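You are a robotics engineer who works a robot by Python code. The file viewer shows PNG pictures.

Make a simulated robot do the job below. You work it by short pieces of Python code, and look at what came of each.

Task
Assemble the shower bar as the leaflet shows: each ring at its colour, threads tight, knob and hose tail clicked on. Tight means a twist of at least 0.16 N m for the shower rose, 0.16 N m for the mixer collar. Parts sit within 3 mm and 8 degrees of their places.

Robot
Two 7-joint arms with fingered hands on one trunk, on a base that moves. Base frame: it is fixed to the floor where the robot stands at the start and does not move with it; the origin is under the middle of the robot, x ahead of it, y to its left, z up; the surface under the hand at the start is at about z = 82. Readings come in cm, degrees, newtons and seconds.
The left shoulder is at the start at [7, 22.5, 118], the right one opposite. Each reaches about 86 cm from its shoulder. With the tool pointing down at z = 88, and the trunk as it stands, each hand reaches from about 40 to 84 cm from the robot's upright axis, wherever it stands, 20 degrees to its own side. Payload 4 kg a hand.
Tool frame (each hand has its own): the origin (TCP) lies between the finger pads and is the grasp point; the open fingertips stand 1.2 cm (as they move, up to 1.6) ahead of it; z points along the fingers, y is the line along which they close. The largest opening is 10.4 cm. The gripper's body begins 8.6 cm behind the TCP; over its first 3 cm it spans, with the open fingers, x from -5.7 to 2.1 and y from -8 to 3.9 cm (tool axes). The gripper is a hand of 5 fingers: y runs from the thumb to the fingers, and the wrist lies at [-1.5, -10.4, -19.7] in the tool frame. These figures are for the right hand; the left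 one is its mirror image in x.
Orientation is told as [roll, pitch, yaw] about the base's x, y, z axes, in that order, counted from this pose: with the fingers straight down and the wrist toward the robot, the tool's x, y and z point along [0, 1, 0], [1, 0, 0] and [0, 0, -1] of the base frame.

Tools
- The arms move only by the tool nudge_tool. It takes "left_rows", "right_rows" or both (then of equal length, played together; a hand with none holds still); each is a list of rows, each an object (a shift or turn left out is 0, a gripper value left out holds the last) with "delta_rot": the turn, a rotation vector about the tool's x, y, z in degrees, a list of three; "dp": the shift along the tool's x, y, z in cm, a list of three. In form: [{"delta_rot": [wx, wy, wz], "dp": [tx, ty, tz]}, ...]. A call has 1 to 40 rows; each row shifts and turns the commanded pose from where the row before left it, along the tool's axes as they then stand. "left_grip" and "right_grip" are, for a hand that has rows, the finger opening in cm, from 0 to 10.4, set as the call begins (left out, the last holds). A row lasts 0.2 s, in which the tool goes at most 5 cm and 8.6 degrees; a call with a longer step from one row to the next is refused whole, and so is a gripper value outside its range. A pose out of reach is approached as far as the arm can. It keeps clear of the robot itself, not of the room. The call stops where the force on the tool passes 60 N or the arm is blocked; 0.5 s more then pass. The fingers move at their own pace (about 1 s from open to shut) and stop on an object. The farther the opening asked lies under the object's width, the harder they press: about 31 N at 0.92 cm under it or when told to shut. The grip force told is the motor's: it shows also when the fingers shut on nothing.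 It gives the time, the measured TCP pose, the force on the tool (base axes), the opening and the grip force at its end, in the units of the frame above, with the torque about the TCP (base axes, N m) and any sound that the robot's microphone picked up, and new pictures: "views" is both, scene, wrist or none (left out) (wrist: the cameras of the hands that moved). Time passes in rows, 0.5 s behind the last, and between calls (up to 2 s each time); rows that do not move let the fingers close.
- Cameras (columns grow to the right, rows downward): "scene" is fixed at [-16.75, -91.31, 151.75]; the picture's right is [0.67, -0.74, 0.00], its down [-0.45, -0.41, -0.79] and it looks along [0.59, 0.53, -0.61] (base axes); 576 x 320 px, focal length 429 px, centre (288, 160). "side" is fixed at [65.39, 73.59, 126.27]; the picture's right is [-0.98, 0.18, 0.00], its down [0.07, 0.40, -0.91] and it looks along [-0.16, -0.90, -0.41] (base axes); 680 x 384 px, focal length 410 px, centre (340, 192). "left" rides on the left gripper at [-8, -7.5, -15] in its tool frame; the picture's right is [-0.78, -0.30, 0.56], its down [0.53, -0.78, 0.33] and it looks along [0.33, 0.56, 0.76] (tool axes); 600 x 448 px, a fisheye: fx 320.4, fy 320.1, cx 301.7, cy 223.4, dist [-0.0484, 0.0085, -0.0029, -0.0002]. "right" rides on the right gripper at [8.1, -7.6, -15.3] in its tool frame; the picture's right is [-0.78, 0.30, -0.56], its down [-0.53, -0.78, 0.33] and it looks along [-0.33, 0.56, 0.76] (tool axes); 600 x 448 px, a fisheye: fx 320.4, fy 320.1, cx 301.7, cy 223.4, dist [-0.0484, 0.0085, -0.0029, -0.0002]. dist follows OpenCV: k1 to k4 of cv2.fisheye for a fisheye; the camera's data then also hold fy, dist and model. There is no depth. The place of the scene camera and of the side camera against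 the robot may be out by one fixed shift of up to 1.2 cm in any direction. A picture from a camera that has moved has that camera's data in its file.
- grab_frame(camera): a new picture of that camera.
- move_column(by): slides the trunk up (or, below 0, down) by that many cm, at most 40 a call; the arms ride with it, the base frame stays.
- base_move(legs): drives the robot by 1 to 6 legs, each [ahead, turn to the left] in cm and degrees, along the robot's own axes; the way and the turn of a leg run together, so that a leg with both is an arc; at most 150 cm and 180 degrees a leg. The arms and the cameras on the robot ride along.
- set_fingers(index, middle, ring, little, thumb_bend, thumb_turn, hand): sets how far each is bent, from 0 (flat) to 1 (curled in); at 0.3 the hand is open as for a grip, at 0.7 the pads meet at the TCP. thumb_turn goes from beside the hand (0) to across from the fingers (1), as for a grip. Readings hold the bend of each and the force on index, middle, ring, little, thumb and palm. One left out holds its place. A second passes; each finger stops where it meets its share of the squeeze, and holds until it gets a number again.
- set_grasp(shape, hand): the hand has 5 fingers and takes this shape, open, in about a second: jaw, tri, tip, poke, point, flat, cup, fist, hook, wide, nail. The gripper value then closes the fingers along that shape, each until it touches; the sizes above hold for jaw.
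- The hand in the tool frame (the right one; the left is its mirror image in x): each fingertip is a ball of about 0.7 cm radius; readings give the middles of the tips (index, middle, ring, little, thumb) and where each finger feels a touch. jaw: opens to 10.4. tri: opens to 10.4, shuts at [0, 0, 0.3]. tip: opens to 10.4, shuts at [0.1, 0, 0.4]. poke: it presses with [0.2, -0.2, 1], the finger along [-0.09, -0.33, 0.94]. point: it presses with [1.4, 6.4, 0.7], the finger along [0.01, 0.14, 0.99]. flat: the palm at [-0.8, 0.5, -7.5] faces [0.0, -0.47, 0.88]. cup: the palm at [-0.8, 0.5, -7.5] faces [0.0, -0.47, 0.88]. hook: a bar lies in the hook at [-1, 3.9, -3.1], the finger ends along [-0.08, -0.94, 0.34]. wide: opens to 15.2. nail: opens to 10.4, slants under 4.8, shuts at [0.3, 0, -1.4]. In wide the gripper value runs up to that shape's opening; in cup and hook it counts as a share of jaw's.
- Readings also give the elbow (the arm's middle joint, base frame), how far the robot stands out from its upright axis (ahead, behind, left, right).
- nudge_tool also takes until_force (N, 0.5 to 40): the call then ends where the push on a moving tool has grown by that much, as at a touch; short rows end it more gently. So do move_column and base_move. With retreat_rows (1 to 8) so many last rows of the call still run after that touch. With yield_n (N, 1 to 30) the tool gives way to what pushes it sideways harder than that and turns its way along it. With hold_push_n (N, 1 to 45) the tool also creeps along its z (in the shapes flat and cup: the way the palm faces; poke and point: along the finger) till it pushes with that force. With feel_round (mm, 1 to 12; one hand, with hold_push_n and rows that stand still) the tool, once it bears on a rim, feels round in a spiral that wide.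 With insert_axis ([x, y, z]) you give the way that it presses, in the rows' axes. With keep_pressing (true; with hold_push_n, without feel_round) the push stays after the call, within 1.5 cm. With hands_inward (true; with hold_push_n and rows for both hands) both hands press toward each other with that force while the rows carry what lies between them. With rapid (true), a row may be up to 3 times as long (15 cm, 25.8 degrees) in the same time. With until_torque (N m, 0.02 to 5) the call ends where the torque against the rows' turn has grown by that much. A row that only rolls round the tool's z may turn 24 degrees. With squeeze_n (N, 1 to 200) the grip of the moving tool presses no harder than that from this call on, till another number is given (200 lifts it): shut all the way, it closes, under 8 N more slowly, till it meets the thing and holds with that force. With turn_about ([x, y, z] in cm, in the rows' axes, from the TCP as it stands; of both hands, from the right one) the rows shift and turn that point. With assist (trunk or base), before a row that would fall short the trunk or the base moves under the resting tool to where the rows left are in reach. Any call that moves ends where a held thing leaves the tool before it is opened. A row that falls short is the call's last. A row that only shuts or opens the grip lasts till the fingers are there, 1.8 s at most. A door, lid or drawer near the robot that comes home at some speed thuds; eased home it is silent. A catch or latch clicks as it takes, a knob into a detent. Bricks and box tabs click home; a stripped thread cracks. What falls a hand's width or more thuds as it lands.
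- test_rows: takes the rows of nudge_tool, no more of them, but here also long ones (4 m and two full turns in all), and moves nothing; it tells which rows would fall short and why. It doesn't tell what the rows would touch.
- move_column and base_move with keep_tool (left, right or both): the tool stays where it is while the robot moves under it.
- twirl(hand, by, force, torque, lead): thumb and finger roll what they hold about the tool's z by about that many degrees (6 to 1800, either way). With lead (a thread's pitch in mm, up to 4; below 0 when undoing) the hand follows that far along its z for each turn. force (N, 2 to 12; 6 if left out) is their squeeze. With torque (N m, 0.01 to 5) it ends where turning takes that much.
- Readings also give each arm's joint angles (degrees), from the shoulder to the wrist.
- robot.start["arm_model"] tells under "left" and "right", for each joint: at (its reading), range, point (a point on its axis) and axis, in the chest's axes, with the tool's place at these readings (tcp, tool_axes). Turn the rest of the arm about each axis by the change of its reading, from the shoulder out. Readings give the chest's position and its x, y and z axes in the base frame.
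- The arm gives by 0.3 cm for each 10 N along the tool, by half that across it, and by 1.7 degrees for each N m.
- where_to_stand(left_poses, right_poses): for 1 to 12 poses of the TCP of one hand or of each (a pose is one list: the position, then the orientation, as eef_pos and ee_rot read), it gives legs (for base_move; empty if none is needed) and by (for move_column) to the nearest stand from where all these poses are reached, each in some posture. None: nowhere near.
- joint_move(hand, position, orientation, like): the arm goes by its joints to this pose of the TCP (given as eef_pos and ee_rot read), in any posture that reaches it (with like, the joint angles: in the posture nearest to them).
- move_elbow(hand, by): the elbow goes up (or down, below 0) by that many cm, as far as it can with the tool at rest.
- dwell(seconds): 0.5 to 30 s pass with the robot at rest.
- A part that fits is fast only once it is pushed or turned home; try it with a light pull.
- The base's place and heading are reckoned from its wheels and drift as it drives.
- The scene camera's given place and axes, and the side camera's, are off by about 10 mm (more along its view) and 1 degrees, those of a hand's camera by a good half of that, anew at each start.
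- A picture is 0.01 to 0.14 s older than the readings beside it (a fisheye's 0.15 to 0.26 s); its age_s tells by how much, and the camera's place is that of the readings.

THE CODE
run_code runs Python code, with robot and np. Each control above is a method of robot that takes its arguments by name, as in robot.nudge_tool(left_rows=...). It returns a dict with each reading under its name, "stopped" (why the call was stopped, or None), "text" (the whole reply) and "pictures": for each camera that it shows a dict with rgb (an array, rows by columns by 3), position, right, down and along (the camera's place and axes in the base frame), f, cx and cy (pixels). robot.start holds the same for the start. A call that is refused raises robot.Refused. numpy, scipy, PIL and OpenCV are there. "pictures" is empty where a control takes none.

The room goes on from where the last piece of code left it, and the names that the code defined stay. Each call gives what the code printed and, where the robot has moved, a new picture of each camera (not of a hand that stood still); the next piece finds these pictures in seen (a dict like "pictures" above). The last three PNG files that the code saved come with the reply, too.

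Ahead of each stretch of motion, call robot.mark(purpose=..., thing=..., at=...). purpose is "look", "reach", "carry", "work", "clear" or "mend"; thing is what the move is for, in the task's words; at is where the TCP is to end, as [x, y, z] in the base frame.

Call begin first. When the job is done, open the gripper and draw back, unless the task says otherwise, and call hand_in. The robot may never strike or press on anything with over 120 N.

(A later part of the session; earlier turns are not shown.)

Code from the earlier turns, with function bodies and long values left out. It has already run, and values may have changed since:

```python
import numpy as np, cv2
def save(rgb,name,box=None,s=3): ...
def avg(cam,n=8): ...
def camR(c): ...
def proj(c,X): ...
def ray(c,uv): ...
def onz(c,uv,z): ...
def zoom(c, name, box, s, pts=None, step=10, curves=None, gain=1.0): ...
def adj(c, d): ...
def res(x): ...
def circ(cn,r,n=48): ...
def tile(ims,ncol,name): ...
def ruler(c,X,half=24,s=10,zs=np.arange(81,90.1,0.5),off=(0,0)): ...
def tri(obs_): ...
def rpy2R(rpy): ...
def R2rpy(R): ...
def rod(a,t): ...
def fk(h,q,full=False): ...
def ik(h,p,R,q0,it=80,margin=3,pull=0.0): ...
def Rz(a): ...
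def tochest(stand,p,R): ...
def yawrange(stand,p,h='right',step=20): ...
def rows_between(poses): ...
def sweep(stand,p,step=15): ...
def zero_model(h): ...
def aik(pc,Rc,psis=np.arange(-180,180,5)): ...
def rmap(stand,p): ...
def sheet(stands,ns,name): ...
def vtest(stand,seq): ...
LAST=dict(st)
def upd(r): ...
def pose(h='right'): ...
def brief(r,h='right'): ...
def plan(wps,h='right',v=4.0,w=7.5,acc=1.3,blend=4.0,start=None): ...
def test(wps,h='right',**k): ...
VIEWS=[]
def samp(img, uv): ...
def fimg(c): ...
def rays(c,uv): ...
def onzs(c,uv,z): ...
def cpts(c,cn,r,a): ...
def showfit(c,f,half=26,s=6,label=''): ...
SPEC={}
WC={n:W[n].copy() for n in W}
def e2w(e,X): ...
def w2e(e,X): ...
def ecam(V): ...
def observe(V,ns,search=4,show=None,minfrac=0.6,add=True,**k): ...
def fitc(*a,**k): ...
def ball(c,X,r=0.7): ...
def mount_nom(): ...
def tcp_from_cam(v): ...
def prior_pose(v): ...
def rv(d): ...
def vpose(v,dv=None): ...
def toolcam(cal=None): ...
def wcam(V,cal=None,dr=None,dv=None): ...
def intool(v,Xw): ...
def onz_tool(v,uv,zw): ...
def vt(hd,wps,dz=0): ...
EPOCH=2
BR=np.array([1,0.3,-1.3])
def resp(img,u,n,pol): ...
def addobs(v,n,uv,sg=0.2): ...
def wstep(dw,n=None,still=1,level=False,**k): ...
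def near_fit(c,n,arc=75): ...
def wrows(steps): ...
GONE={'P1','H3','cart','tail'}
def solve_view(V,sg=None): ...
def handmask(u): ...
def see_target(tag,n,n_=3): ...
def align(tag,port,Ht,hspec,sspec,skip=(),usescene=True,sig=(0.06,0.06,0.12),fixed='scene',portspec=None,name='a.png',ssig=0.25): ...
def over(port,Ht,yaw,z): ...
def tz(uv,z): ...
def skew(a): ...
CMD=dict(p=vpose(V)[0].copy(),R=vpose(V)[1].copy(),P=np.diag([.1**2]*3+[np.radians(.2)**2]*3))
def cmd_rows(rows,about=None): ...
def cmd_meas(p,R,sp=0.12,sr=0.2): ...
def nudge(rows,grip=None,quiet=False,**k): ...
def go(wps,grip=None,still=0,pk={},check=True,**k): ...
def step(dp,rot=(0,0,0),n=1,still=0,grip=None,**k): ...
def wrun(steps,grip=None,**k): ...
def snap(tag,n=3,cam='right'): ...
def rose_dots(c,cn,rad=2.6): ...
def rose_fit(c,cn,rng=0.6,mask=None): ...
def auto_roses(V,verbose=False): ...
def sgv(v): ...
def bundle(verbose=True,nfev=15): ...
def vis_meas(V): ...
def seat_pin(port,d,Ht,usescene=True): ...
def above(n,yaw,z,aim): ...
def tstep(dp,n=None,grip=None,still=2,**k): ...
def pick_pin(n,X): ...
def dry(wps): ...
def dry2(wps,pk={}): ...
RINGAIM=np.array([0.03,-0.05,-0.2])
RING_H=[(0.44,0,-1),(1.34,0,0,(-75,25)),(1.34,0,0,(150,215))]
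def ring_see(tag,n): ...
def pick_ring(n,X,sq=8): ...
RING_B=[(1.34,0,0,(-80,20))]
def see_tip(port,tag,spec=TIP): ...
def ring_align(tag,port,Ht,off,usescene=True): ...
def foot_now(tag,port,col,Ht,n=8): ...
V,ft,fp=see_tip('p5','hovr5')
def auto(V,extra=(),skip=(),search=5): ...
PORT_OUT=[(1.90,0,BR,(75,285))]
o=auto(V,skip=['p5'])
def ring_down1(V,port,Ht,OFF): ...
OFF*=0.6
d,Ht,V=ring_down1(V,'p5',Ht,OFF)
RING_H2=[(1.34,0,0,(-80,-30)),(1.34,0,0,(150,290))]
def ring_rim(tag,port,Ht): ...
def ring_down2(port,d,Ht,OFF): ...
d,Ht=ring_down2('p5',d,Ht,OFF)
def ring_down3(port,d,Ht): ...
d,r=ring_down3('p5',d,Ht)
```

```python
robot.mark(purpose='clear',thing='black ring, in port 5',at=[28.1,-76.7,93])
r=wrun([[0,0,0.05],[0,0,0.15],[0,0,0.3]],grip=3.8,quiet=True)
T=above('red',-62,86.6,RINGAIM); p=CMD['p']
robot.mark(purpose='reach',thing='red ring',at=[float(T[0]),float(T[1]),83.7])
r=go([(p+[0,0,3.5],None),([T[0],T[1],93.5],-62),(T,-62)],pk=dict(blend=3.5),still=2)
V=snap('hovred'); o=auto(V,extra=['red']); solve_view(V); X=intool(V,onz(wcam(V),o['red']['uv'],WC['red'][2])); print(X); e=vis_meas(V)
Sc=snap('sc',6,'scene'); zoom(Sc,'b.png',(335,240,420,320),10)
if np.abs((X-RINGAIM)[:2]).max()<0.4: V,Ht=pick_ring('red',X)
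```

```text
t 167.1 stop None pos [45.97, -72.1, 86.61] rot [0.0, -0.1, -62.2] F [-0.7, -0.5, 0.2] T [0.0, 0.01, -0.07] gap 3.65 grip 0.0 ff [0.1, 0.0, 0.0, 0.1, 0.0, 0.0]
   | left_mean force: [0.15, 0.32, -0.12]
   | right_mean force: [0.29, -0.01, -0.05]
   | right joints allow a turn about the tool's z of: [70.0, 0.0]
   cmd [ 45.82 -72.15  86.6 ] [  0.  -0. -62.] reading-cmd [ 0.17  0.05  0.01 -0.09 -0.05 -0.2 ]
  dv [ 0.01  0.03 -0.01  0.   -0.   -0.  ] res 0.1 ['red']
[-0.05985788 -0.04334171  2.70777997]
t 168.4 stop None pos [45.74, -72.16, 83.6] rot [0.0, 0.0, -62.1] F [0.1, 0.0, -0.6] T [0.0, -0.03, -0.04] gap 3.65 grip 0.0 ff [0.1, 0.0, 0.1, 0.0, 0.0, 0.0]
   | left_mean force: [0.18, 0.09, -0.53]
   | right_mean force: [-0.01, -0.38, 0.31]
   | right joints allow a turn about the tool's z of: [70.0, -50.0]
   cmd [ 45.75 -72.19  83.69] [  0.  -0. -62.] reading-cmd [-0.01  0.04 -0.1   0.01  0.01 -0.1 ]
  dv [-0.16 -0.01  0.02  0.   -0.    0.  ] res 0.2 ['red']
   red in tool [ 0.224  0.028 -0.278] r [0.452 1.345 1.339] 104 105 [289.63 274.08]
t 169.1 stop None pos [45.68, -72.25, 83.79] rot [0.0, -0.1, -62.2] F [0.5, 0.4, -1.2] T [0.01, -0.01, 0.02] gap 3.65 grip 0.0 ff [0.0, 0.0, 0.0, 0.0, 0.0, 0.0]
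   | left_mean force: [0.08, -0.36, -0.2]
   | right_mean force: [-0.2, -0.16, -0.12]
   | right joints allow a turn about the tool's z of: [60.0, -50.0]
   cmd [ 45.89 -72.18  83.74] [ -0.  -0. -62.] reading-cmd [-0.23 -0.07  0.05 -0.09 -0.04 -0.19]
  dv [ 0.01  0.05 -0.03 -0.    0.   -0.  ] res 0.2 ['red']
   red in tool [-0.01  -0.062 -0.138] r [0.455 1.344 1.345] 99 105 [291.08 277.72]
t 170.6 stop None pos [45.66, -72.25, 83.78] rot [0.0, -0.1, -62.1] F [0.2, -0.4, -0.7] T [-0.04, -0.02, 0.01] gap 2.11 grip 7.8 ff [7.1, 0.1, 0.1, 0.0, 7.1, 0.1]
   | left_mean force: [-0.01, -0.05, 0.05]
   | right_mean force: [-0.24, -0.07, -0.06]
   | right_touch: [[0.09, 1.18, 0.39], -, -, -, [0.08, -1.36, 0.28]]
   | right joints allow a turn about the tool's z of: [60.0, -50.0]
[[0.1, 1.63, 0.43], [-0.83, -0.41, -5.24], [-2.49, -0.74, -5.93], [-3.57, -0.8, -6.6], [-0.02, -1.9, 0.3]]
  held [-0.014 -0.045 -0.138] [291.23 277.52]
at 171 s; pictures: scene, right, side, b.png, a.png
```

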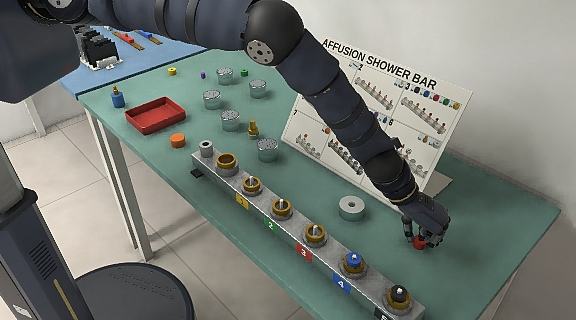

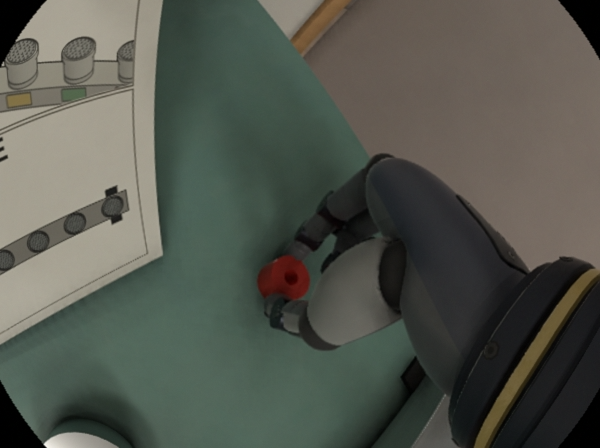

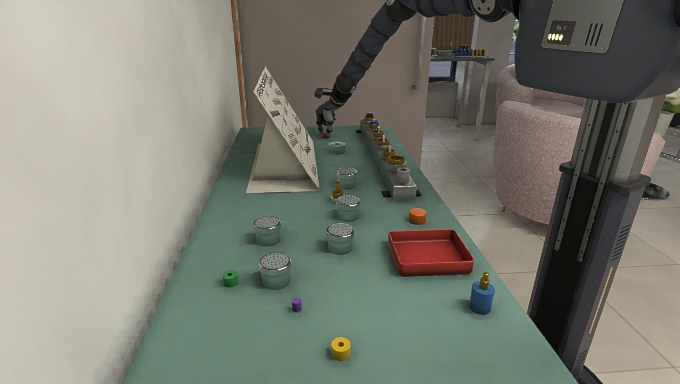

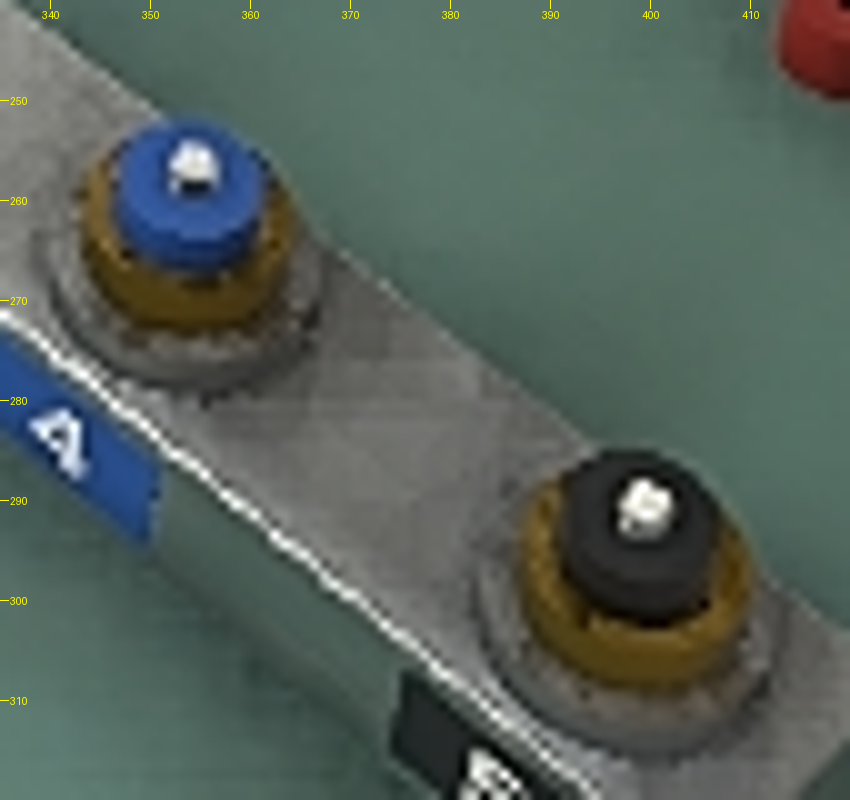

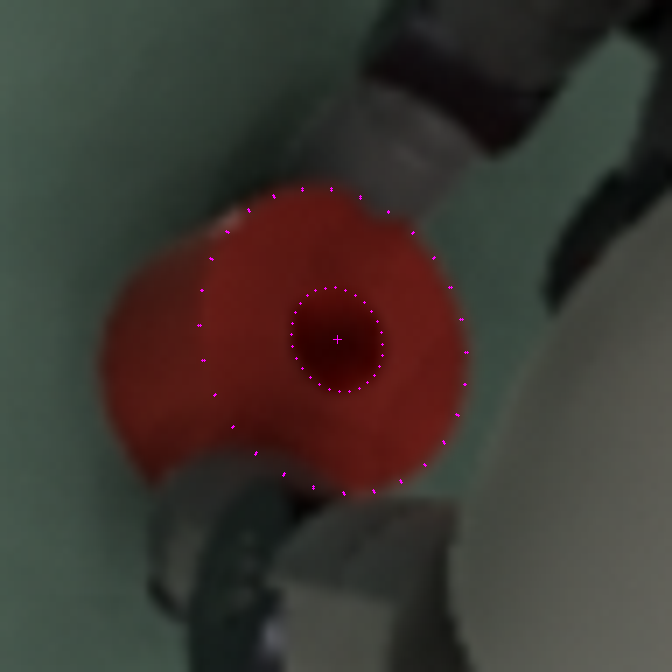

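```python
def at_depth(Ht,z):
    c=toolcam(); d=Ht-c['position']; return c['position']+d*(z-c['position'][2])/d[2]
Ht=at_depth(Ht,-0.21); print(Ht); T=over('p3',Ht,-52,95.4)
robot.mark(purpose='carry',thing='red ring to port 3 (red)',at=[float(T[0]),float(T[1]),89.4])
p=CMD['p']; SPEC['p5']=PORT_OUT
r=go([(p+[0,0,9],None),([T[0]+1,T[1]-1,97],-52),([T[0],T[1],96.5],-52),(T,-52)],pk=dict(blend=5),still=2)
print(r['right_joint angles'],r['right_elbow'])
V,ft,fp=see_tip('p3','hovr3')
OFF=ft['c']-0.5*(fp['c']+WC['p3']); OFF[2]=0; OFF*=0.6
if np.hypot(*OFF[:2])<0.1: d,Ht,V=ring_down1(V,'p3',Ht,OFF)
```

```text
[ 0.01982705 -0.0807749  -0.21      ]
t 173.7 stop None pos [29.77, -56.89, 95.29] rot [0.0, 0.1, -52.2] F [0.2, 0.9, 0.8] T [0.02, 0.0, 0.0] gap 2.15 grip 7.6 ff [7.4, 0.1, 0.1, 0.0, 7.4, 0.0]
   | left_mean force: [-0.34, -0.23, -0.23]
   | right_mean force: [-0.1, -0.17, 0.01]
   | right_touch: [[0.02, 1.15, 0.47], -, -, -, [0.02, -1.31, 0.31]]
   | right joints allow a turn about the tool's z of: [170.0, -360.0]
   cmd [ 29.79 -56.85  95.39] [  0.   0. -52.] reading-cmd [-0.02 -0.05 -0.11  0.08  0.06 -0.2 ]
[39.3, 127.7, -115.4, 119.8, -7.5, -30.4, 149.4] [12.2, -48.38, 144.64]
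  dv [-0.04 -0.14 -0.   -0.01  0.03  0.01] res 0.7 ['collar', 'p2', 'p3']
  tip-port [-0.063 -0.039  1.48 ] [0.416] 44 44 port fit [0.01  0.021 0.   ] 42 42
  held [ 0.061 -0.031 -0.21 ] to go [-0.004  0.197 -3.92 ]
  dv [-0.06 -0.01 -0.04  0.    0.03  0.02] res 0.3 ['collar', 'p2']
  held(hand) [ 0.059 -0.029 -0.21 ] [0.451 1.331 1.293] 96 105  port-held [ 0.089 -0.158 -3.515]
  => port-held [ 0.089 -0.159 -3.517] held in tool [ 0.06  -0.03  -0.212] maxres 0.8
  foot-top [0.018 0.015] 18 20 TIP - FOOT [ 0.04  -0.188 -0.257]
at 175 s; pictures: scene, right, side, b.png, a.png
```

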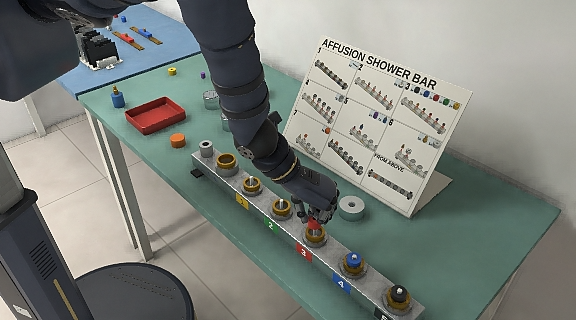

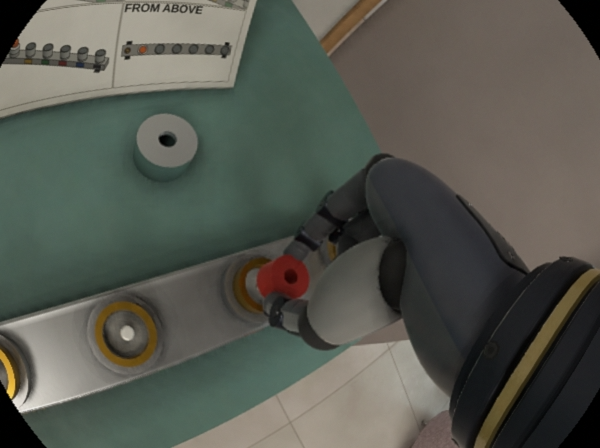

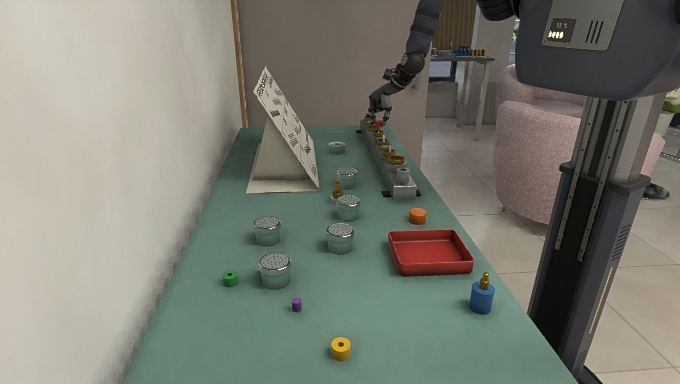

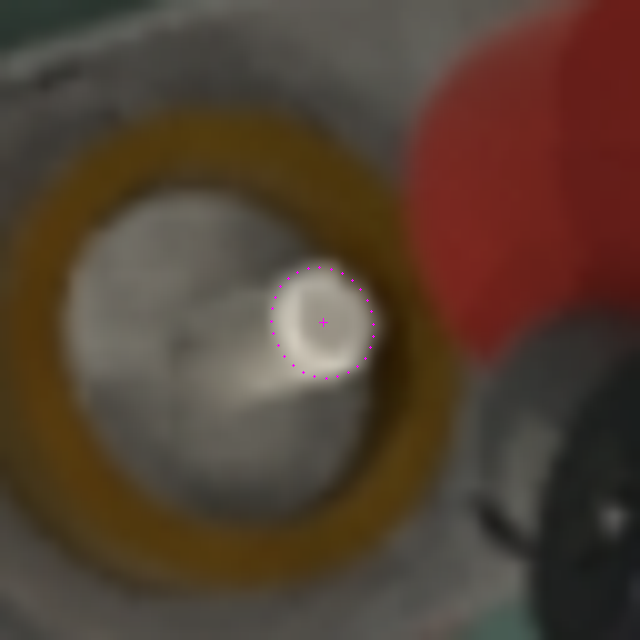

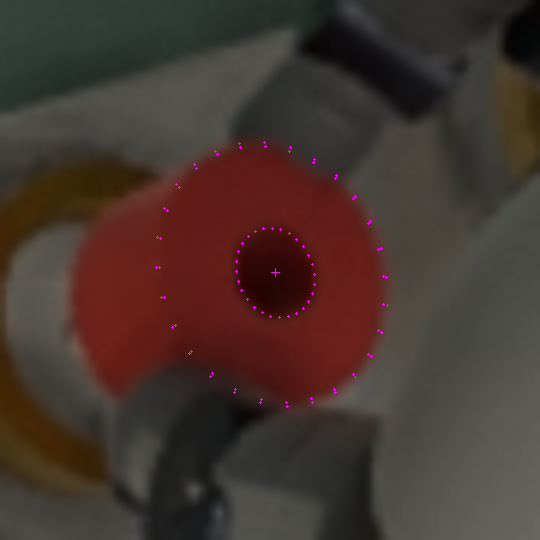

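```python
d,Ht=ring_down2('p3',d,Ht,OFF); print(d)
if d is not None and np.hypot(*d[:2])<0.16:
    d,r=ring_down3('p3',d,Ht); print(d)
```

```text
dv [ 0.01  0.   -0.05  0.01  0.02  0.04] res 0.5 ['collar', 'p2']
  held(hand) [ 0.061 -0.031 -0.212] [0.451 1.333 1.295] 95 105  port-held [-0.043 -0.029 -3.457]
  => port-held [-0.043 -0.028 -3.457] held in tool [ 0.061 -0.03  -0.211] maxres 0.7
  foot-top [0.007 0.021] 20 20 TIP - FOOT [-0.084 -0.061 -0.197]
  dv [-0.02 -0.02 -0.04 -0.    0.03 -0.01] res 0.3 ['collar', 'p2']
  held(hand) [ 0.061 -0.031 -0.211] [0.45  1.33  1.296] 99 105  port-held [ 0.036  0.055 -3.532]
  => port-held [ 0.036  0.055 -3.531] held in tool [ 0.061 -0.031 -0.21 ] maxres 0.5
  foot-top [0.009 0.019] 19 20 TIP - FOOT [-0.006  0.024 -0.271]
t 178.7 stop None pos [29.66, -56.88, 90.31] rot [0.0, 0.2, -52.2] F [0.7, 0.4, 0.8] T [0.0, 0.01, -0.03] gap 2.19 grip 8.3 ff [7.9, 0.1, 0.0, 0.0, 7.9, 0.1]
   | left_mean force: [-0.18, -0.27, 0.3]
   | right_mean force: [-0.25, -0.17, -0.48]
   | right_touch: [[0.09, 1.25, 0.35], -, -, -, [0.13, -1.31, 0.32]]
   | right joints allow a turn about the tool's z of: [120.0, -40.0]
   cmd [ 29.72 -56.87  90.22] [  0.   0. -52.] reading-cmd [-0.06 -0.01  0.1   0.14  0.11 -0.18]
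  dv [-0.01  0.03 -0.03  0.    0.02 -0.  ] res 0.2 ['collar', 'p2']
  port-top [ 0.029 -0.033 -2.054] 26 38 port-foot [ 0.055 -0.025 -0.274] 19 20 top in tool [ 0.092 -0.068 -0.21 ]
[ 0.04606535 -0.02756339 -0.27360214]
t 180.9 stop None pos [29.73, -56.89, 89.42] rot [0.0, 0.2, -52.2] F [0.0, 0.0, 0.6] T [0.0, 0.01, 0.02] gap 2.18 grip 8.0 ff [7.5, 0.1, 0.1, 0.0, 7.5, 0.0]
   | left_mean force: [0.22, 0.18, -0.48]
   | right_mean force: [0.13, -0.17, -0.22]
   | right_touch: [[0.09, 1.18, 0.36], -, -, -, [0.11, -1.44, 0.27]]
   | right joints allow a turn about the tool's z of: [120.0, -40.0]
   cmd [ 29.76 -56.9   89.55] [  0.   0. -52.] reading-cmd [-0.03  0.01 -0.14  0.13  0.1  -0.17]
  dv [-0.04 -0.   -0.   -0.01  0.01 -0.03] res 0.4 ['collar', 'p2']
  port-top [ 0.019 -0.023 -1.367] 26 38 port-foot [0.039 0.117 0.413] 16 20 top in tool [ 0.103 -0.097 -0.21 ]
[0.03198643 0.06818498 0.41331968]
at 181 s; pictures: scene, right, side, a.png
```

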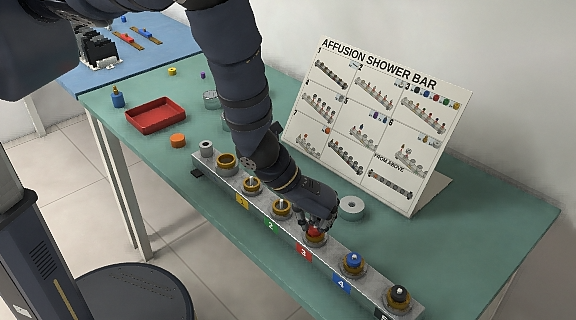

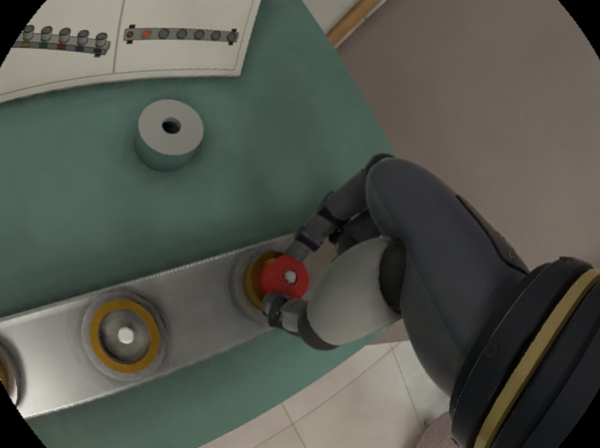

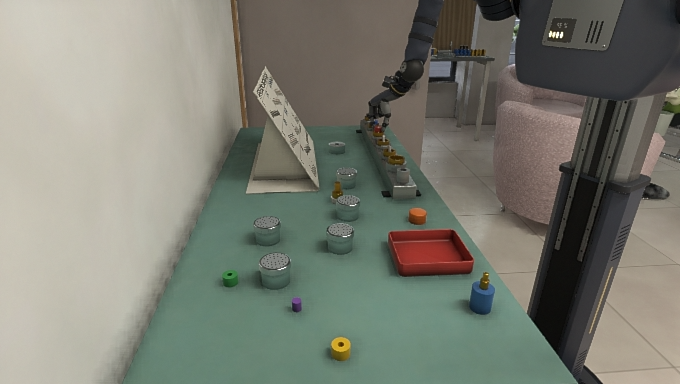

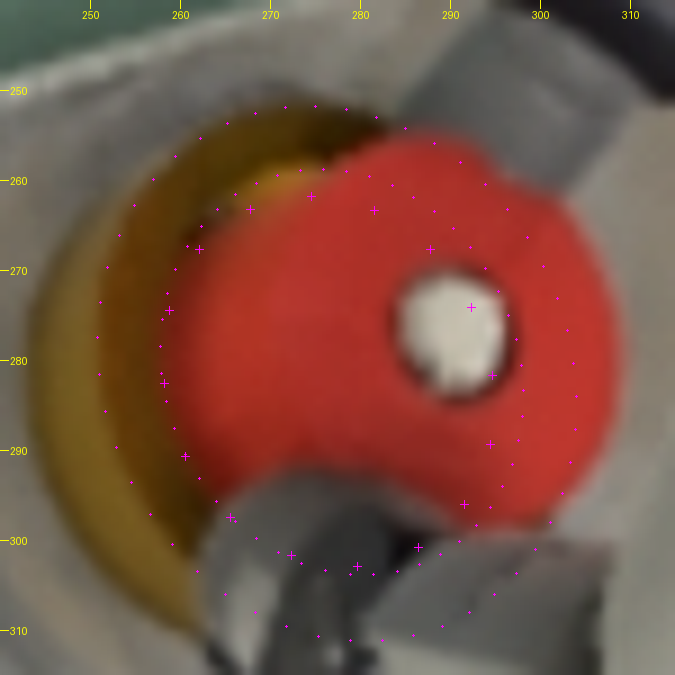

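```python
robot.mark(purpose='clear',thing='red ring, in port 3',at=[29.8,-56.9,95])
r=wrun([[0,0,0.05],[0,0,0.15],[0,0,0.3]],grip=3.8,quiet=True); SPEC['p3']=PORT_OUT
T=above('green',36,86.6,RINGAIM); p=CMD['p']
wps=[(p+[0,0,5.5],None),([44,-28,95.5],-12),([T[0]-2,T[1]-2,94.5],36),([T[0],T[1],91],36),(T,36)]
print(dry2(wps[:-1]+[(T-[0,0,3.2],36)],dict(blend=5,v=4.6,w=8.2)))
robot.mark(purpose='reach',thing='green ring',at=[float(T[0]),float(T[1]),83.7])
r=go(wps,pk=dict(blend=5,v=4.6,w=8.2),still=2); print(r['right_joint angles'],r['chest position'])
V=snap('hovgreen'); o=auto(V,extra=['green']); solve_view(V); X=intool(V,onz(wcam(V),o['green']['uv'],WC['green'][2])); print(X); e=vis_meas(V)
Sc=snap('sc',6,'scene'); zoom(Sc,'b.png',(295,210,375,290),8)
```

```text
(25, 'ok')
t 188.2 stop None pos [74.65, 11.26, 86.6] rot [-0.3, -0.1, 36.2] F [0.0, -0.3, -0.4] T [-0.04, 0.02, 0.03] gap 3.71 grip 0.1 ff [0.1, 0.0, 0.0, 0.0, 0.1, 0.1]
   | left_mean force: [-0.15, 0.24, 0.04]
   | right_mean force: [-0.09, 0.24, 0.0]
   | right joints allow a turn about the tool's z of: [50.0, 0.0]
   cmd [74.75 11.37 86.6 ] [-0. -0. 36.] reading-cmd [-0.13 -0.11  0.   -0.18 -0.26  0.2 ]
[60.9, 14.3, -69.2, 36.5, 57.4, -38.0, 8.4] [-0.02, -0.1, 130.43]
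  dv [-0.08  0.1  -0.05  0.01  0.01  0.02] res 0.6 ['green', 'RA']
[-0.07738931  0.13789217  2.63877593]
at 188 s; pictures: scene, right, side, b.png
```

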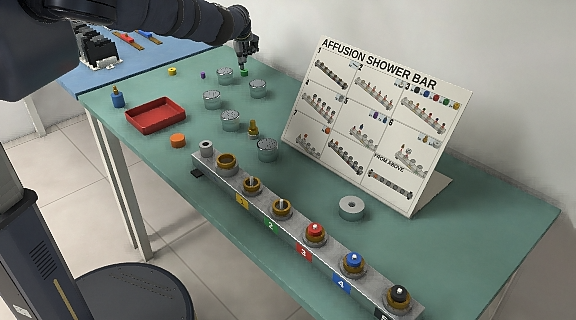

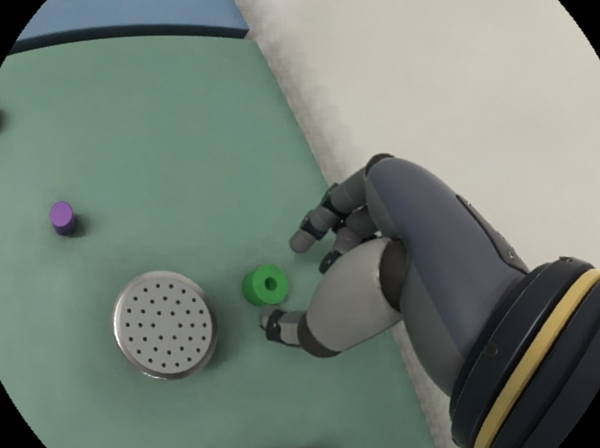

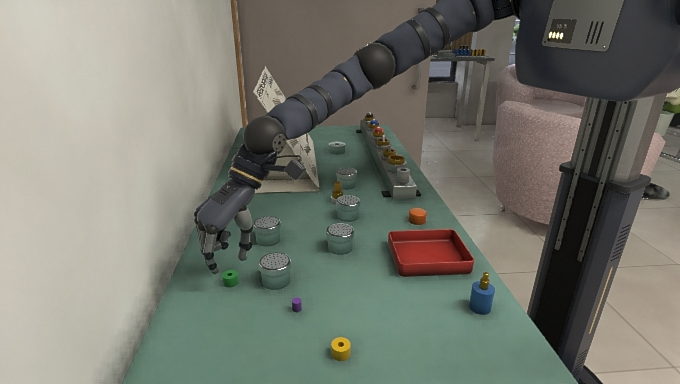

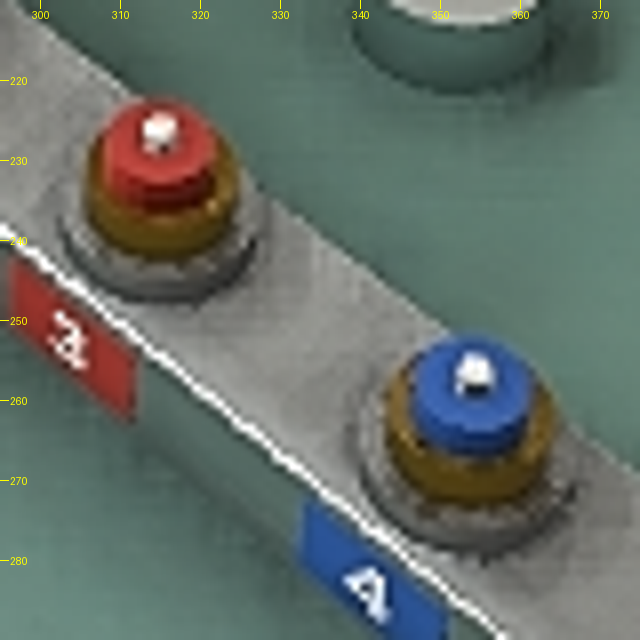

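```python
V,Ht=pick_ring('green',X)
assert 1.9<LAST['right_finger_gap']<2.6 and LAST['right_grasp_force']>5
def ring_depth(Ht):
    tp=LAST['right_fingertips']; ym=(tp[0][1]+tp[4][1])/2+0.03; z2=Ht[2]+(ym-Ht[1])*2.0; z=0.65*Ht[2]+0.35*z2; print('depth by table',Ht[2].round(3),'by tips',round(z2,3)); return at_depth(Ht,z)
Ht=ring_depth(Ht); T=over('p2',Ht,-38,95.4)
robot.mark(purpose='carry',thing='green ring to port 2 (green)',at=[float(T[0]),float(T[1]),89.4])
p=CMD['p']
r=go([(p+[0,0,9.5],None),([46,-25,96],-10),([T[0],T[1],98.5],-38),(T,-38)],pk=dict(blend=4),still=2)
print(r['right_joint angles'],r['right_elbow'])
V,ft,fp=see_tip('p2','hovr2')
OFF=ft['c']-0.5*(fp['c']+WC['p2']); OFF[2]=0; OFF*=0.6
if np.hypot(*OFF[:2])<0.1: d,Ht,V=ring_down1(V,'p2',Ht,OFF)
```

```text
t 189.5 stop None pos [74.93, 11.48, 83.71] rot [-0.3, -0.1, 36.2] F [0.5, 0.2, -0.8] T [0.03, -0.01, -0.03] gap 3.71 grip 0.1 ff [0.0, 0.0, 0.0, 0.0, 0.1, 0.1]
   | left_mean force: [0.14, 0.01, 0.06]
   | right_mean force: [0.14, 0.09, 0.05]
   | right joints allow a turn about the tool's z of: [0.0, 0.0]
   cmd [74.92 11.41 83.74] [-0. -0. 36.] reading-cmd [ 0.    0.07 -0.04 -0.17 -0.25  0.16]
  dv [-0.02 -0.01 -0.03  0.01  0.    0.02] res 0.4 ['RA', 'green']
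   green in tool [ 0.034 -0.181 -0.209] r [0.464 1.346 1.321] 104 105 [290.5  278.87]
t 191.0 stop None pos [74.96, 11.43, 83.73] rot [-0.3, -0.1, 36.2] F [0.4, -0.1, -1.1] T [-0.01, -0.02, 0.01] gap 2.21 grip 7.2 ff [7.2, 0.1, 0.0, 0.0, 7.2, 0.1]
   | left_mean force: [0.04, -0.26, -0.13]
   | right_mean force: [-0.04, -0.02, 0.03]
   | right_touch: [[0.01, 1.1, 0.39], -, -, -, [0.11, -1.45, 0.37]]
   | right joints allow a turn about the tool's z of: [0.0, 0.0]
[[0.0, 1.6, 0.44], [-0.8, -0.36, -5.32], [-2.48, -0.69, -6.13], [-3.62, -0.76, -6.68], [0.01, -2.05, 0.29]]
  held [ 0.058 -0.138 -0.209] [290.4  278.06]
depth by table -0.209 by tips -0.322
t 196.6 stop None pos [30.79, -46.78, 95.33] rot [-0.1, -0.1, -37.8] F [0.3, 0.6, -0.2] T [-0.05, 0.0, 0.02] gap 2.16 grip 8.0 ff [6.9, 0.0, 0.0, 0.1, 6.8, 0.0]
   | left_mean force: [0.41, 0.14, -0.17]
   | right_mean force: [0.23, -0.38, 0.23]
   | right_touch: [[0.03, 1.17, 0.39], -, -, -, [0.07, -1.36, 0.29]]
   | right joints allow a turn about the tool's z of: [90.0, -330.0]
   cmd [ 30.76 -46.97  95.39] [ -0.  -0. -38.] reading-cmd [ 0.03  0.21 -0.07 -0.14 -0.02  0.2 ]
[39.9, 126.8, -115.5, 134.5, -15.0, -41.2, 142.1] [12.44, -48.37, 143.75]
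  dv [ 0.06  0.03 -0.03  0.05  0.02 -0.07] res 0.6 ['collar', 'p1', 'RE', 'p2']
  tip-port [-0.019 -0.094  1.48 ] [0.369] 43 44 port fit [0.001 0.01  0.   ] 41 42
  held [ 0.089 -0.128 -0.248] to go [-0.065 -0.226 -3.974]
  dv [-0.01  0.    0.02  0.03 -0.01 -0.01] res 0.2 ['collar', 'p1', 'RE']
  held(hand) [ 0.089 -0.129 -0.248] [0.457 1.322 1.309] 101 105  port-held [ 0.057  0.226 -3.558]
  => port-held [ 0.057  0.226 -3.558] held in tool [ 0.089 -0.129 -0.248] maxres 0.3
  foot-top [ 0.012 -0.002] 19 20 TIP - FOOT [ 0.037  0.175 -0.298]
at 198 s; pictures: scene, right, side, b.png, a.png
```

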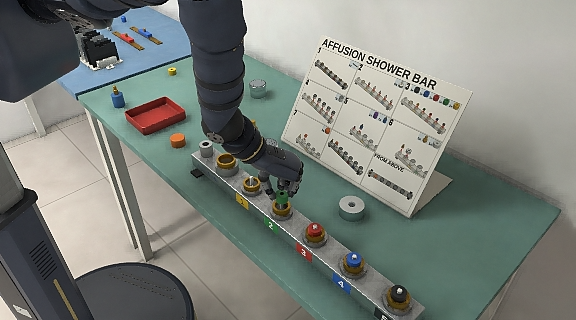

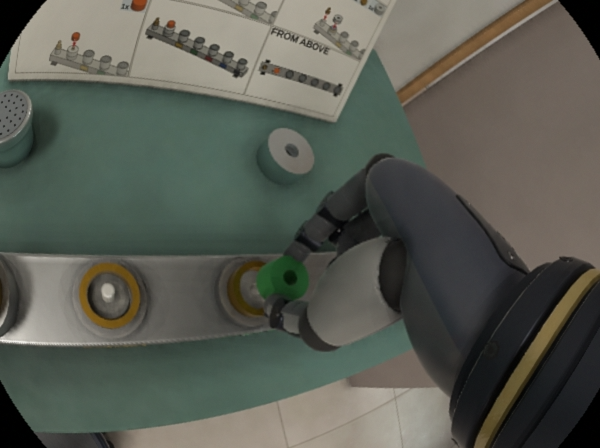

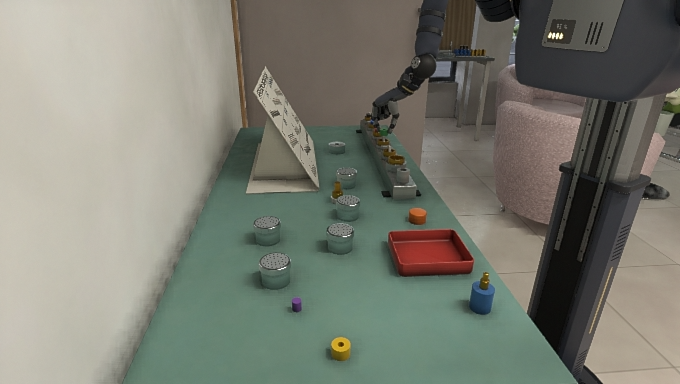

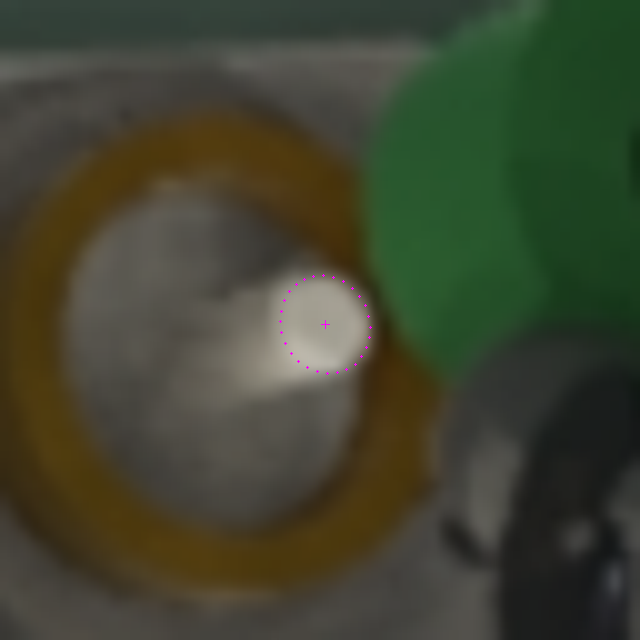

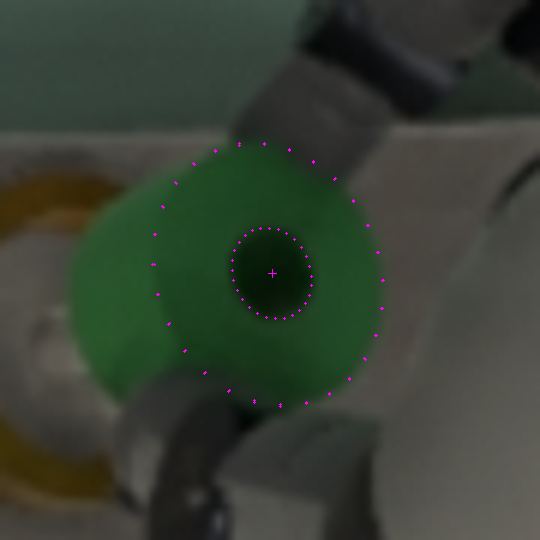

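```python
d,Ht=ring_down2('p2',d,Ht,OFF); print(d)
if d is not None and np.hypot(*d[:2])<0.16:
    d,r=ring_down3('p2',d,Ht); print(d)
```

```text
dv [ 0.02 -0.01  0.04  0.04 -0.03  0.04] res 0.4 ['collar', 'p1', 'RE']
  held(hand) [ 0.092 -0.132 -0.248] [0.457 1.319 1.313] 102 105  port-held [-0.019  0.08  -3.449]
  => port-held [-0.019  0.082 -3.446] held in tool [ 0.09  -0.13  -0.246] maxres 0.5
  foot-top [ 0.015 -0.003] 20 20 TIP - FOOT [-0.042  0.031 -0.186]
  dv [-0.01  0.    0.03  0.01 -0.02 -0.01] res 0.1 ['collar', 'p1', 'RE']
  held(hand) [ 0.088 -0.126 -0.246] [0.457 1.328 1.309] 100 105  port-held [ 0.048  0.05  -3.526]
  => port-held [ 0.049  0.048 -3.529] held in tool [ 0.09  -0.127 -0.248] maxres 0.4
  foot-top [ 0.005 -0.004] 19 20 TIP - FOOT [ 0.034 -0.002 -0.269]
t 201.7 stop None pos [30.75, -47.04, 90.02] rot [-0.2, -0.1, -37.8] F [0.5, -0.9, -0.4] T [0.03, 0.04, 0.02] gap 2.17 grip 7.9 ff [7.4, 0.0, 0.0, 0.0, 7.5, 0.1]
   | left_mean force: [0.12, 0.42, -0.16]
   | right_mean force: [0.03, -0.01, -0.51]
   | right_touch: [[-0.06, 1.23, 0.46], -, -, -, [-0.03, -1.21, 0.28]]
   | right joints allow a turn about the tool's z of: [110.0, -40.0]
   cmd [ 30.73 -47.01  90.11] [ -0.  -0. -38.] reading-cmd [ 0.02 -0.03 -0.09 -0.2   0.06  0.18]
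  dv [-0.02  0.    0.05  0.03 -0.04 -0.03] res 0.4 ['collar', 'p1', 'RE']
  port-top [ 0.019  0.096 -2.041] 27 38 port-foot [ 0.035  0.114 -0.261] 20 20 top in tool [ 0.07  -0.113 -0.248]
[ 0.02961381  0.10777806 -0.26066972]
t 203.9 stop None pos [30.78, -47.07, 89.34] rot [-0.1, -0.1, -37.8] F [-0.9, 0.1, -0.7] T [0.02, -0.03, -0.02] gap 2.1 grip 8.1 ff [7.3, 0.0, 0.1, 0.1, 7.3, 0.1]
   | left_mean force: [0.42, -0.31, -0.38]
   | right_mean force: [0.56, 0.17, -0.21]
   | right_touch: [[0.1, 1.25, 0.38], -, -, -, [0.06, -1.35, 0.33]]
   | right joints allow a turn about the tool's z of: [110.0, -40.0]
   cmd [ 30.76 -46.93  89.46] [ -0.  -0. -38.] reading-cmd [ 0.03 -0.15 -0.13 -0.11 -0.    0.17]
  dv [-0.05  0.03  0.03  0.07 -0.03  0.02] res 0.4 ['collar', 'p1', 'RE']
  port-top [-0.078 -0.053 -1.337] 26 38 port-foot [-0.114  0.132  0.443] 20 20 top in tool [ 0.145 -0.099 -0.248]
[-0.10110402  0.06730231  0.44298724]
at 204 s; pictures: scene, right, side, a.png
```

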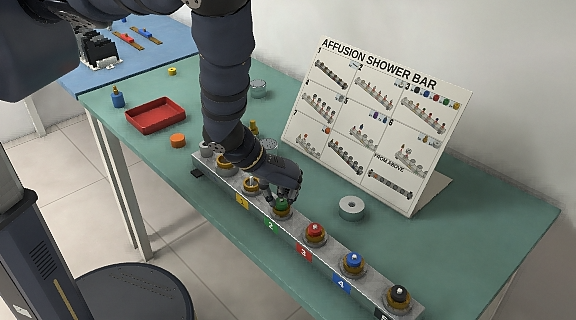

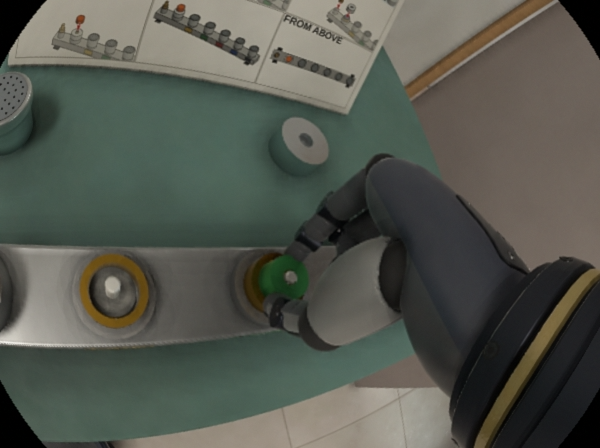

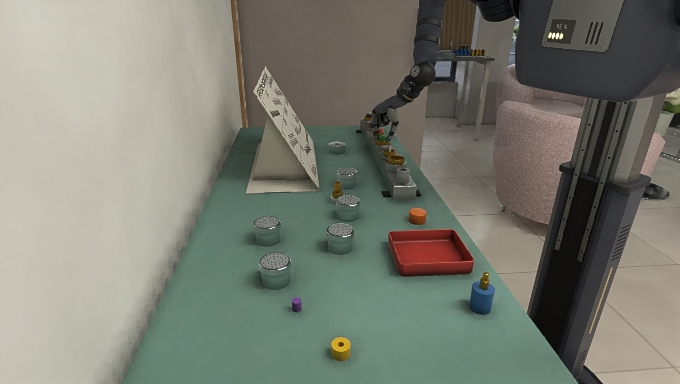

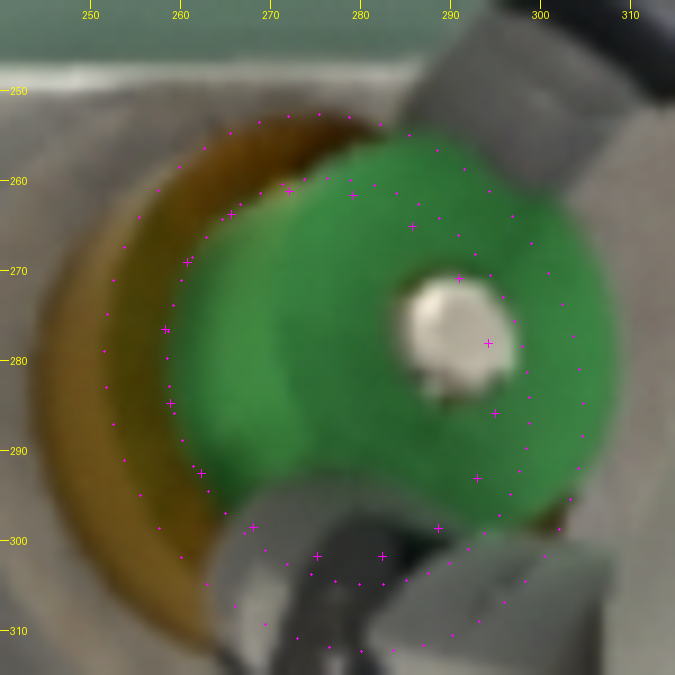

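```python
robot.mark(purpose='clear',thing='green ring, in port 2',at=[30.8,-47,95])
r=wrun([[0,0,0.05],[0,0,0.15],[0,0,0.3]],grip=3.8,quiet=True); SPEC['p2']=PORT_OUT
T=above('yellow',48,86.6,RINGAIM); p=CMD['p']
wps=[(p+[0,0,5.2],None),([45,-24,95.5],-5),([T[0]-1,T[1]-3,94.5],48),([T[0],T[1],91],48),(T,48)]
print(dry2(wps[:-1]+[(T-[0,0,3.2],48)],dict(blend=5,v=4.6,w=8.2)))
robot.mark(purpose='reach',thing='yellow ring',at=[float(T[0]),float(T[1]),83.7])
r=go(wps,pk=dict(blend=5,v=4.6,w=8.2),still=2); print(r['right_joint angles'],r['chest position'])
V=snap('hovyellow'); o=auto(V,extra=['yellow']); solve_view(V); X=intool(V,onz(wcam(V),o['yellow']['uv'],WC['yellow'][2])); print(X); e=vis_meas(V)
Sc=snap('sc',6,'scene'); zoom(Sc,'b.png',(260,180,340,260),8)
def blend_X(n,X,w=0.5):
    Xc=CMD['R'].T@(w2e(EPOCH,WC[n])-CMD['p']); return w*X+(1-w)*Xc
if np.abs((X-RINGAIM)[:2]).max()<0.4: V,Ht=pick_ring('yellow',blend_X('yellow',X))
```

```text
(25, 'ok')
t 211.1 stop None pos [58.33, 30.63, 86.65] rot [-0.3, 0.1, 48.0] F [-0.4, -0.2, 0.0] T [0.0, 0.02, 0.0] gap 3.76 grip 0.0 ff [0.1, 0.1, 0.0, 0.1, 0.0, 0.0]
   | left_mean force: [0.22, -0.07, 0.19]
   | right_mean force: [-0.17, 0.16, -0.26]
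   | right joints allow a turn about the tool's z of: [40.0, -20.0]
   cmd [58.36 30.74 86.6 ] [-0. -0. 48.] reading-cmd [-0.03 -0.12  0.05 -0.28 -0.16  0.  ]
[60.7, -1.7, -81.3, 46.3, 42.8, -43.3, 32.0] [-0.05, -0.01, 130.24]
  dv [ 0.02 -0.05 -0.02 -0.    0.    0.02] res 0.4 ['purple', 'yellow', 'RA']
[0.12577846 0.04703093 2.69668349]
t 212.3 stop None pos [58.49, 30.76, 83.7] rot [-0.2, 0.0, 47.9] F [-0.4, -0.3, -0.1] T [-0.03, -0.02, -0.01] gap 3.76 grip 0.1 ff [0.0, 0.0, 0.0, 0.1, 0.0, 0.0]
   | left_mean force: [0.36, -0.46, -0.38]
   | right_mean force: [-0.2, 0.0, -0.22]
   | right joints allow a turn about the tool's z of: [40.0, -10.0]
   cmd [58.38 30.8  83.7 ] [-0. -0. 48.] reading-cmd [ 0.13 -0.04 -0.01 -0.13 -0.14 -0.1 ]
  dv [-0.02 -0.02 -0.07  0.01  0.    0.02] res 0.5 ['purple', 'yellow']
   yellow in tool [ 0.031 -0.058 -0.245] r [0.464 1.345 1.347] 104 105 [291.5  276.98]
t 213.8 stop None pos [58.51, 30.73, 83.71] rot [-0.2, -0.1, 47.9] F [0.0, 0.0, -0.1] T [0.02, 0.0, -0.01] gap 2.34 grip 8.0 ff [6.2, 0.0, 0.0, 0.0, 6.4, 0.0]
   | left_mean force: [-0.09, 0.02, 0.25]
   | right_mean force: [0.16, -0.15, 0.12]
   | right_touch: [[-0.03, 1.16, 0.34], -, -, -, [0.15, -1.39, 0.31]]
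   | right joints allow a turn about the tool's z of: [40.0, -10.0]
[[0.01, 1.71, 0.44], [-0.91, -0.37, -5.31], [-2.53, -0.65, -6.14], [-3.61, -0.83, -6.62], [0.01, -1.94, 0.26]]
  held [-0.005 -0.05  -0.244] [292.04 277.15]
at 214 s; pictures: scene, right, side, b.png, a.png
```

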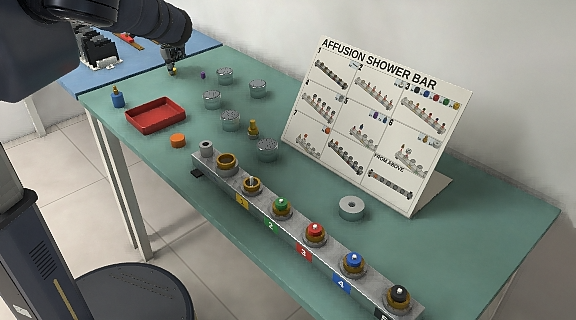

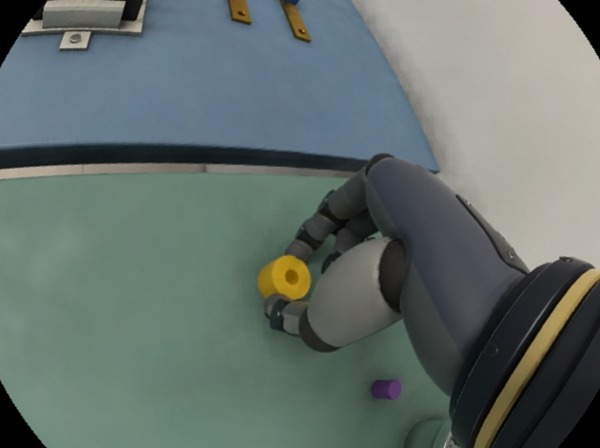

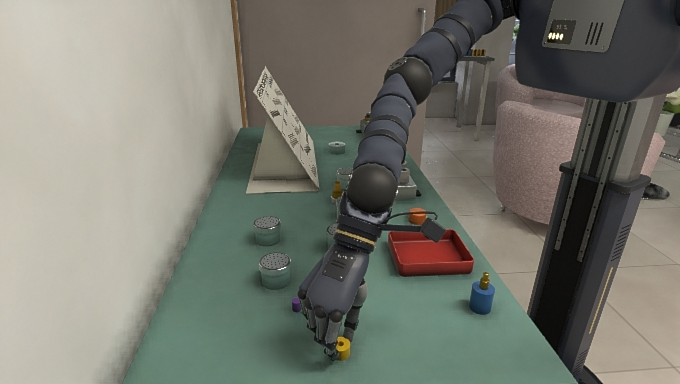

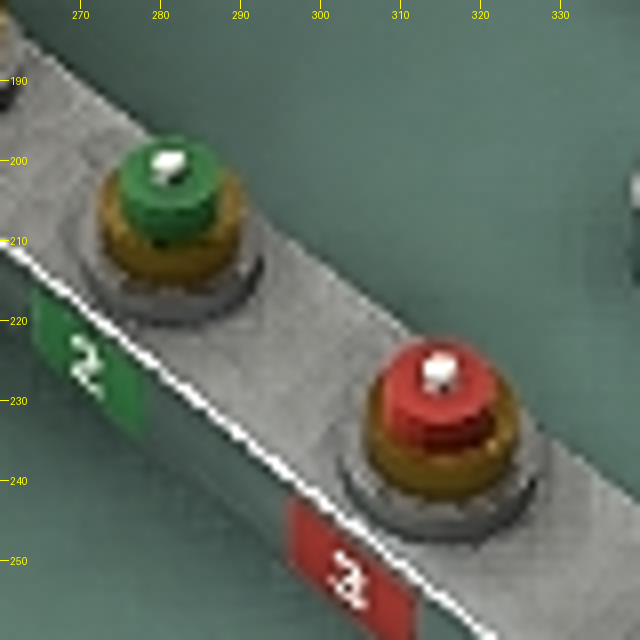

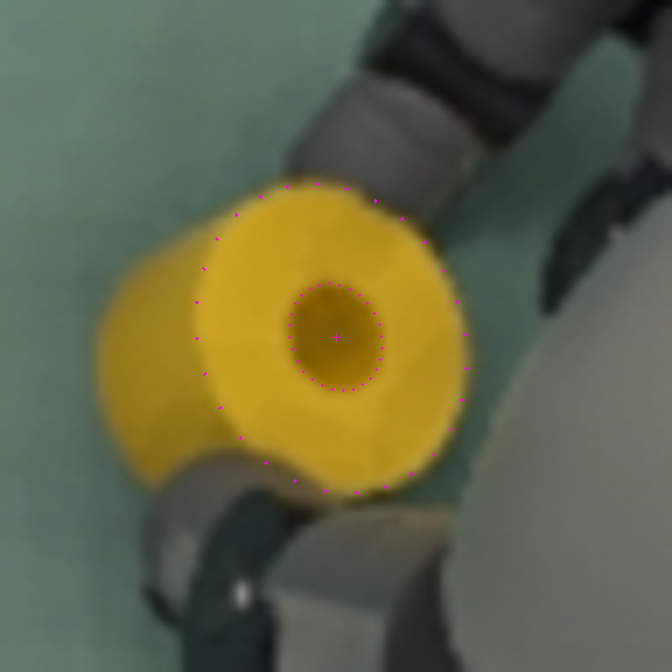

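```python
Ht=ring_depth(Ht)
offs=[]
for v in VIEWS:
    if v['tag'] in('inp2','rimp2','prerp2'):
        c=wcam(v); ft=fitc(c,WC['p1']+[0,0,1.48],[(0.385,0,1)],search=2.3,freer=True,win=1.2); offs.append(ft['c']-WC['p1']); print(offs[-1].round(3),ft['r'],ft['n'])
OFF=np.mean(offs,0)*0.6; OFF[2]=0
T=over('p1',Ht,8,88.35+1.48+0.33+1.78+Ht[2])+OFF; print(T)
robot.mark(purpose='carry',thing='yellow ring to port 1 (yellow)',at=[float(T[0]),float(T[1]),89.4])
p=CMD['p']
r=go([(p+[0,0,9.5],None),([46,-26,94.5],3),([T[0],T[1],95.5],8),(T,8)],pk=dict(blend=3.5),still=2)
print(r['right_joint angles'],r['right_elbow'])
d,Ht,V=ring_align('prerp1','p1',Ht,OFF,usescene=False); e=vis_meas(V)
```

```text
depth by table -0.244 by tips -0.314
[0.035 0.069 1.48 ] [0.38841168] 70
[0.03  0.085 1.48 ] [0.37615257] 59
[0.036 0.076 1.48 ] [0.38980037] 65
[ 31.69248823 -36.84311571  91.6712606 ]
t 219.6 stop None pos [31.66, -36.97, 91.69] rot [-0.1, -0.2, 8.2] F [-0.6, 0.4, 0.6] T [0.02, 0.01, -0.02] gap 2.32 grip 7.7 ff [5.8, 0.0, 0.1, 0.1, 5.9, 0.0]
   | left_mean force: [0.4, -0.07, 0.15]
   | right_mean force: [-0.15, 0.04, -0.29]
   | right_touch: [[-0.04, 1.29, 0.43], -, -, -, [0.08, -1.4, 0.28]]
   | right joints allow a turn about the tool's z of: [100.0, -280.0]
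   cmd [ 31.69 -36.85  91.67] [-0. -0.  8.] reading-cmd [-0.03 -0.13  0.02 -0.07 -0.21  0.2 ]
[56.6, 124.1, -128.4, 133.0, -41.2, -23.1, 119.6] [10.27, -50.12, 138.49]
  dv [-0.02 -0.08 -0.01  0.04 -0.01  0.09] res 0.6 ['inlet', 'knob', 'mixer', 'RD', 'RE']
  held(hand) [-0.027 -0.065 -0.269] [0.461 1.351 1.335] 98 105  port-held [ 0.032  0.147 -3.608]
  => port-held [ 0.04  0.14 -3.62] held in tool [-0.019 -0.07  -0.281] maxres 1.0
  foot-top [-0.01   0.001] 20 20 TIP - FOOT [ 0.068  0.185 -0.36 ]
at 220 s; pictures: scene, right, side, a.png
```

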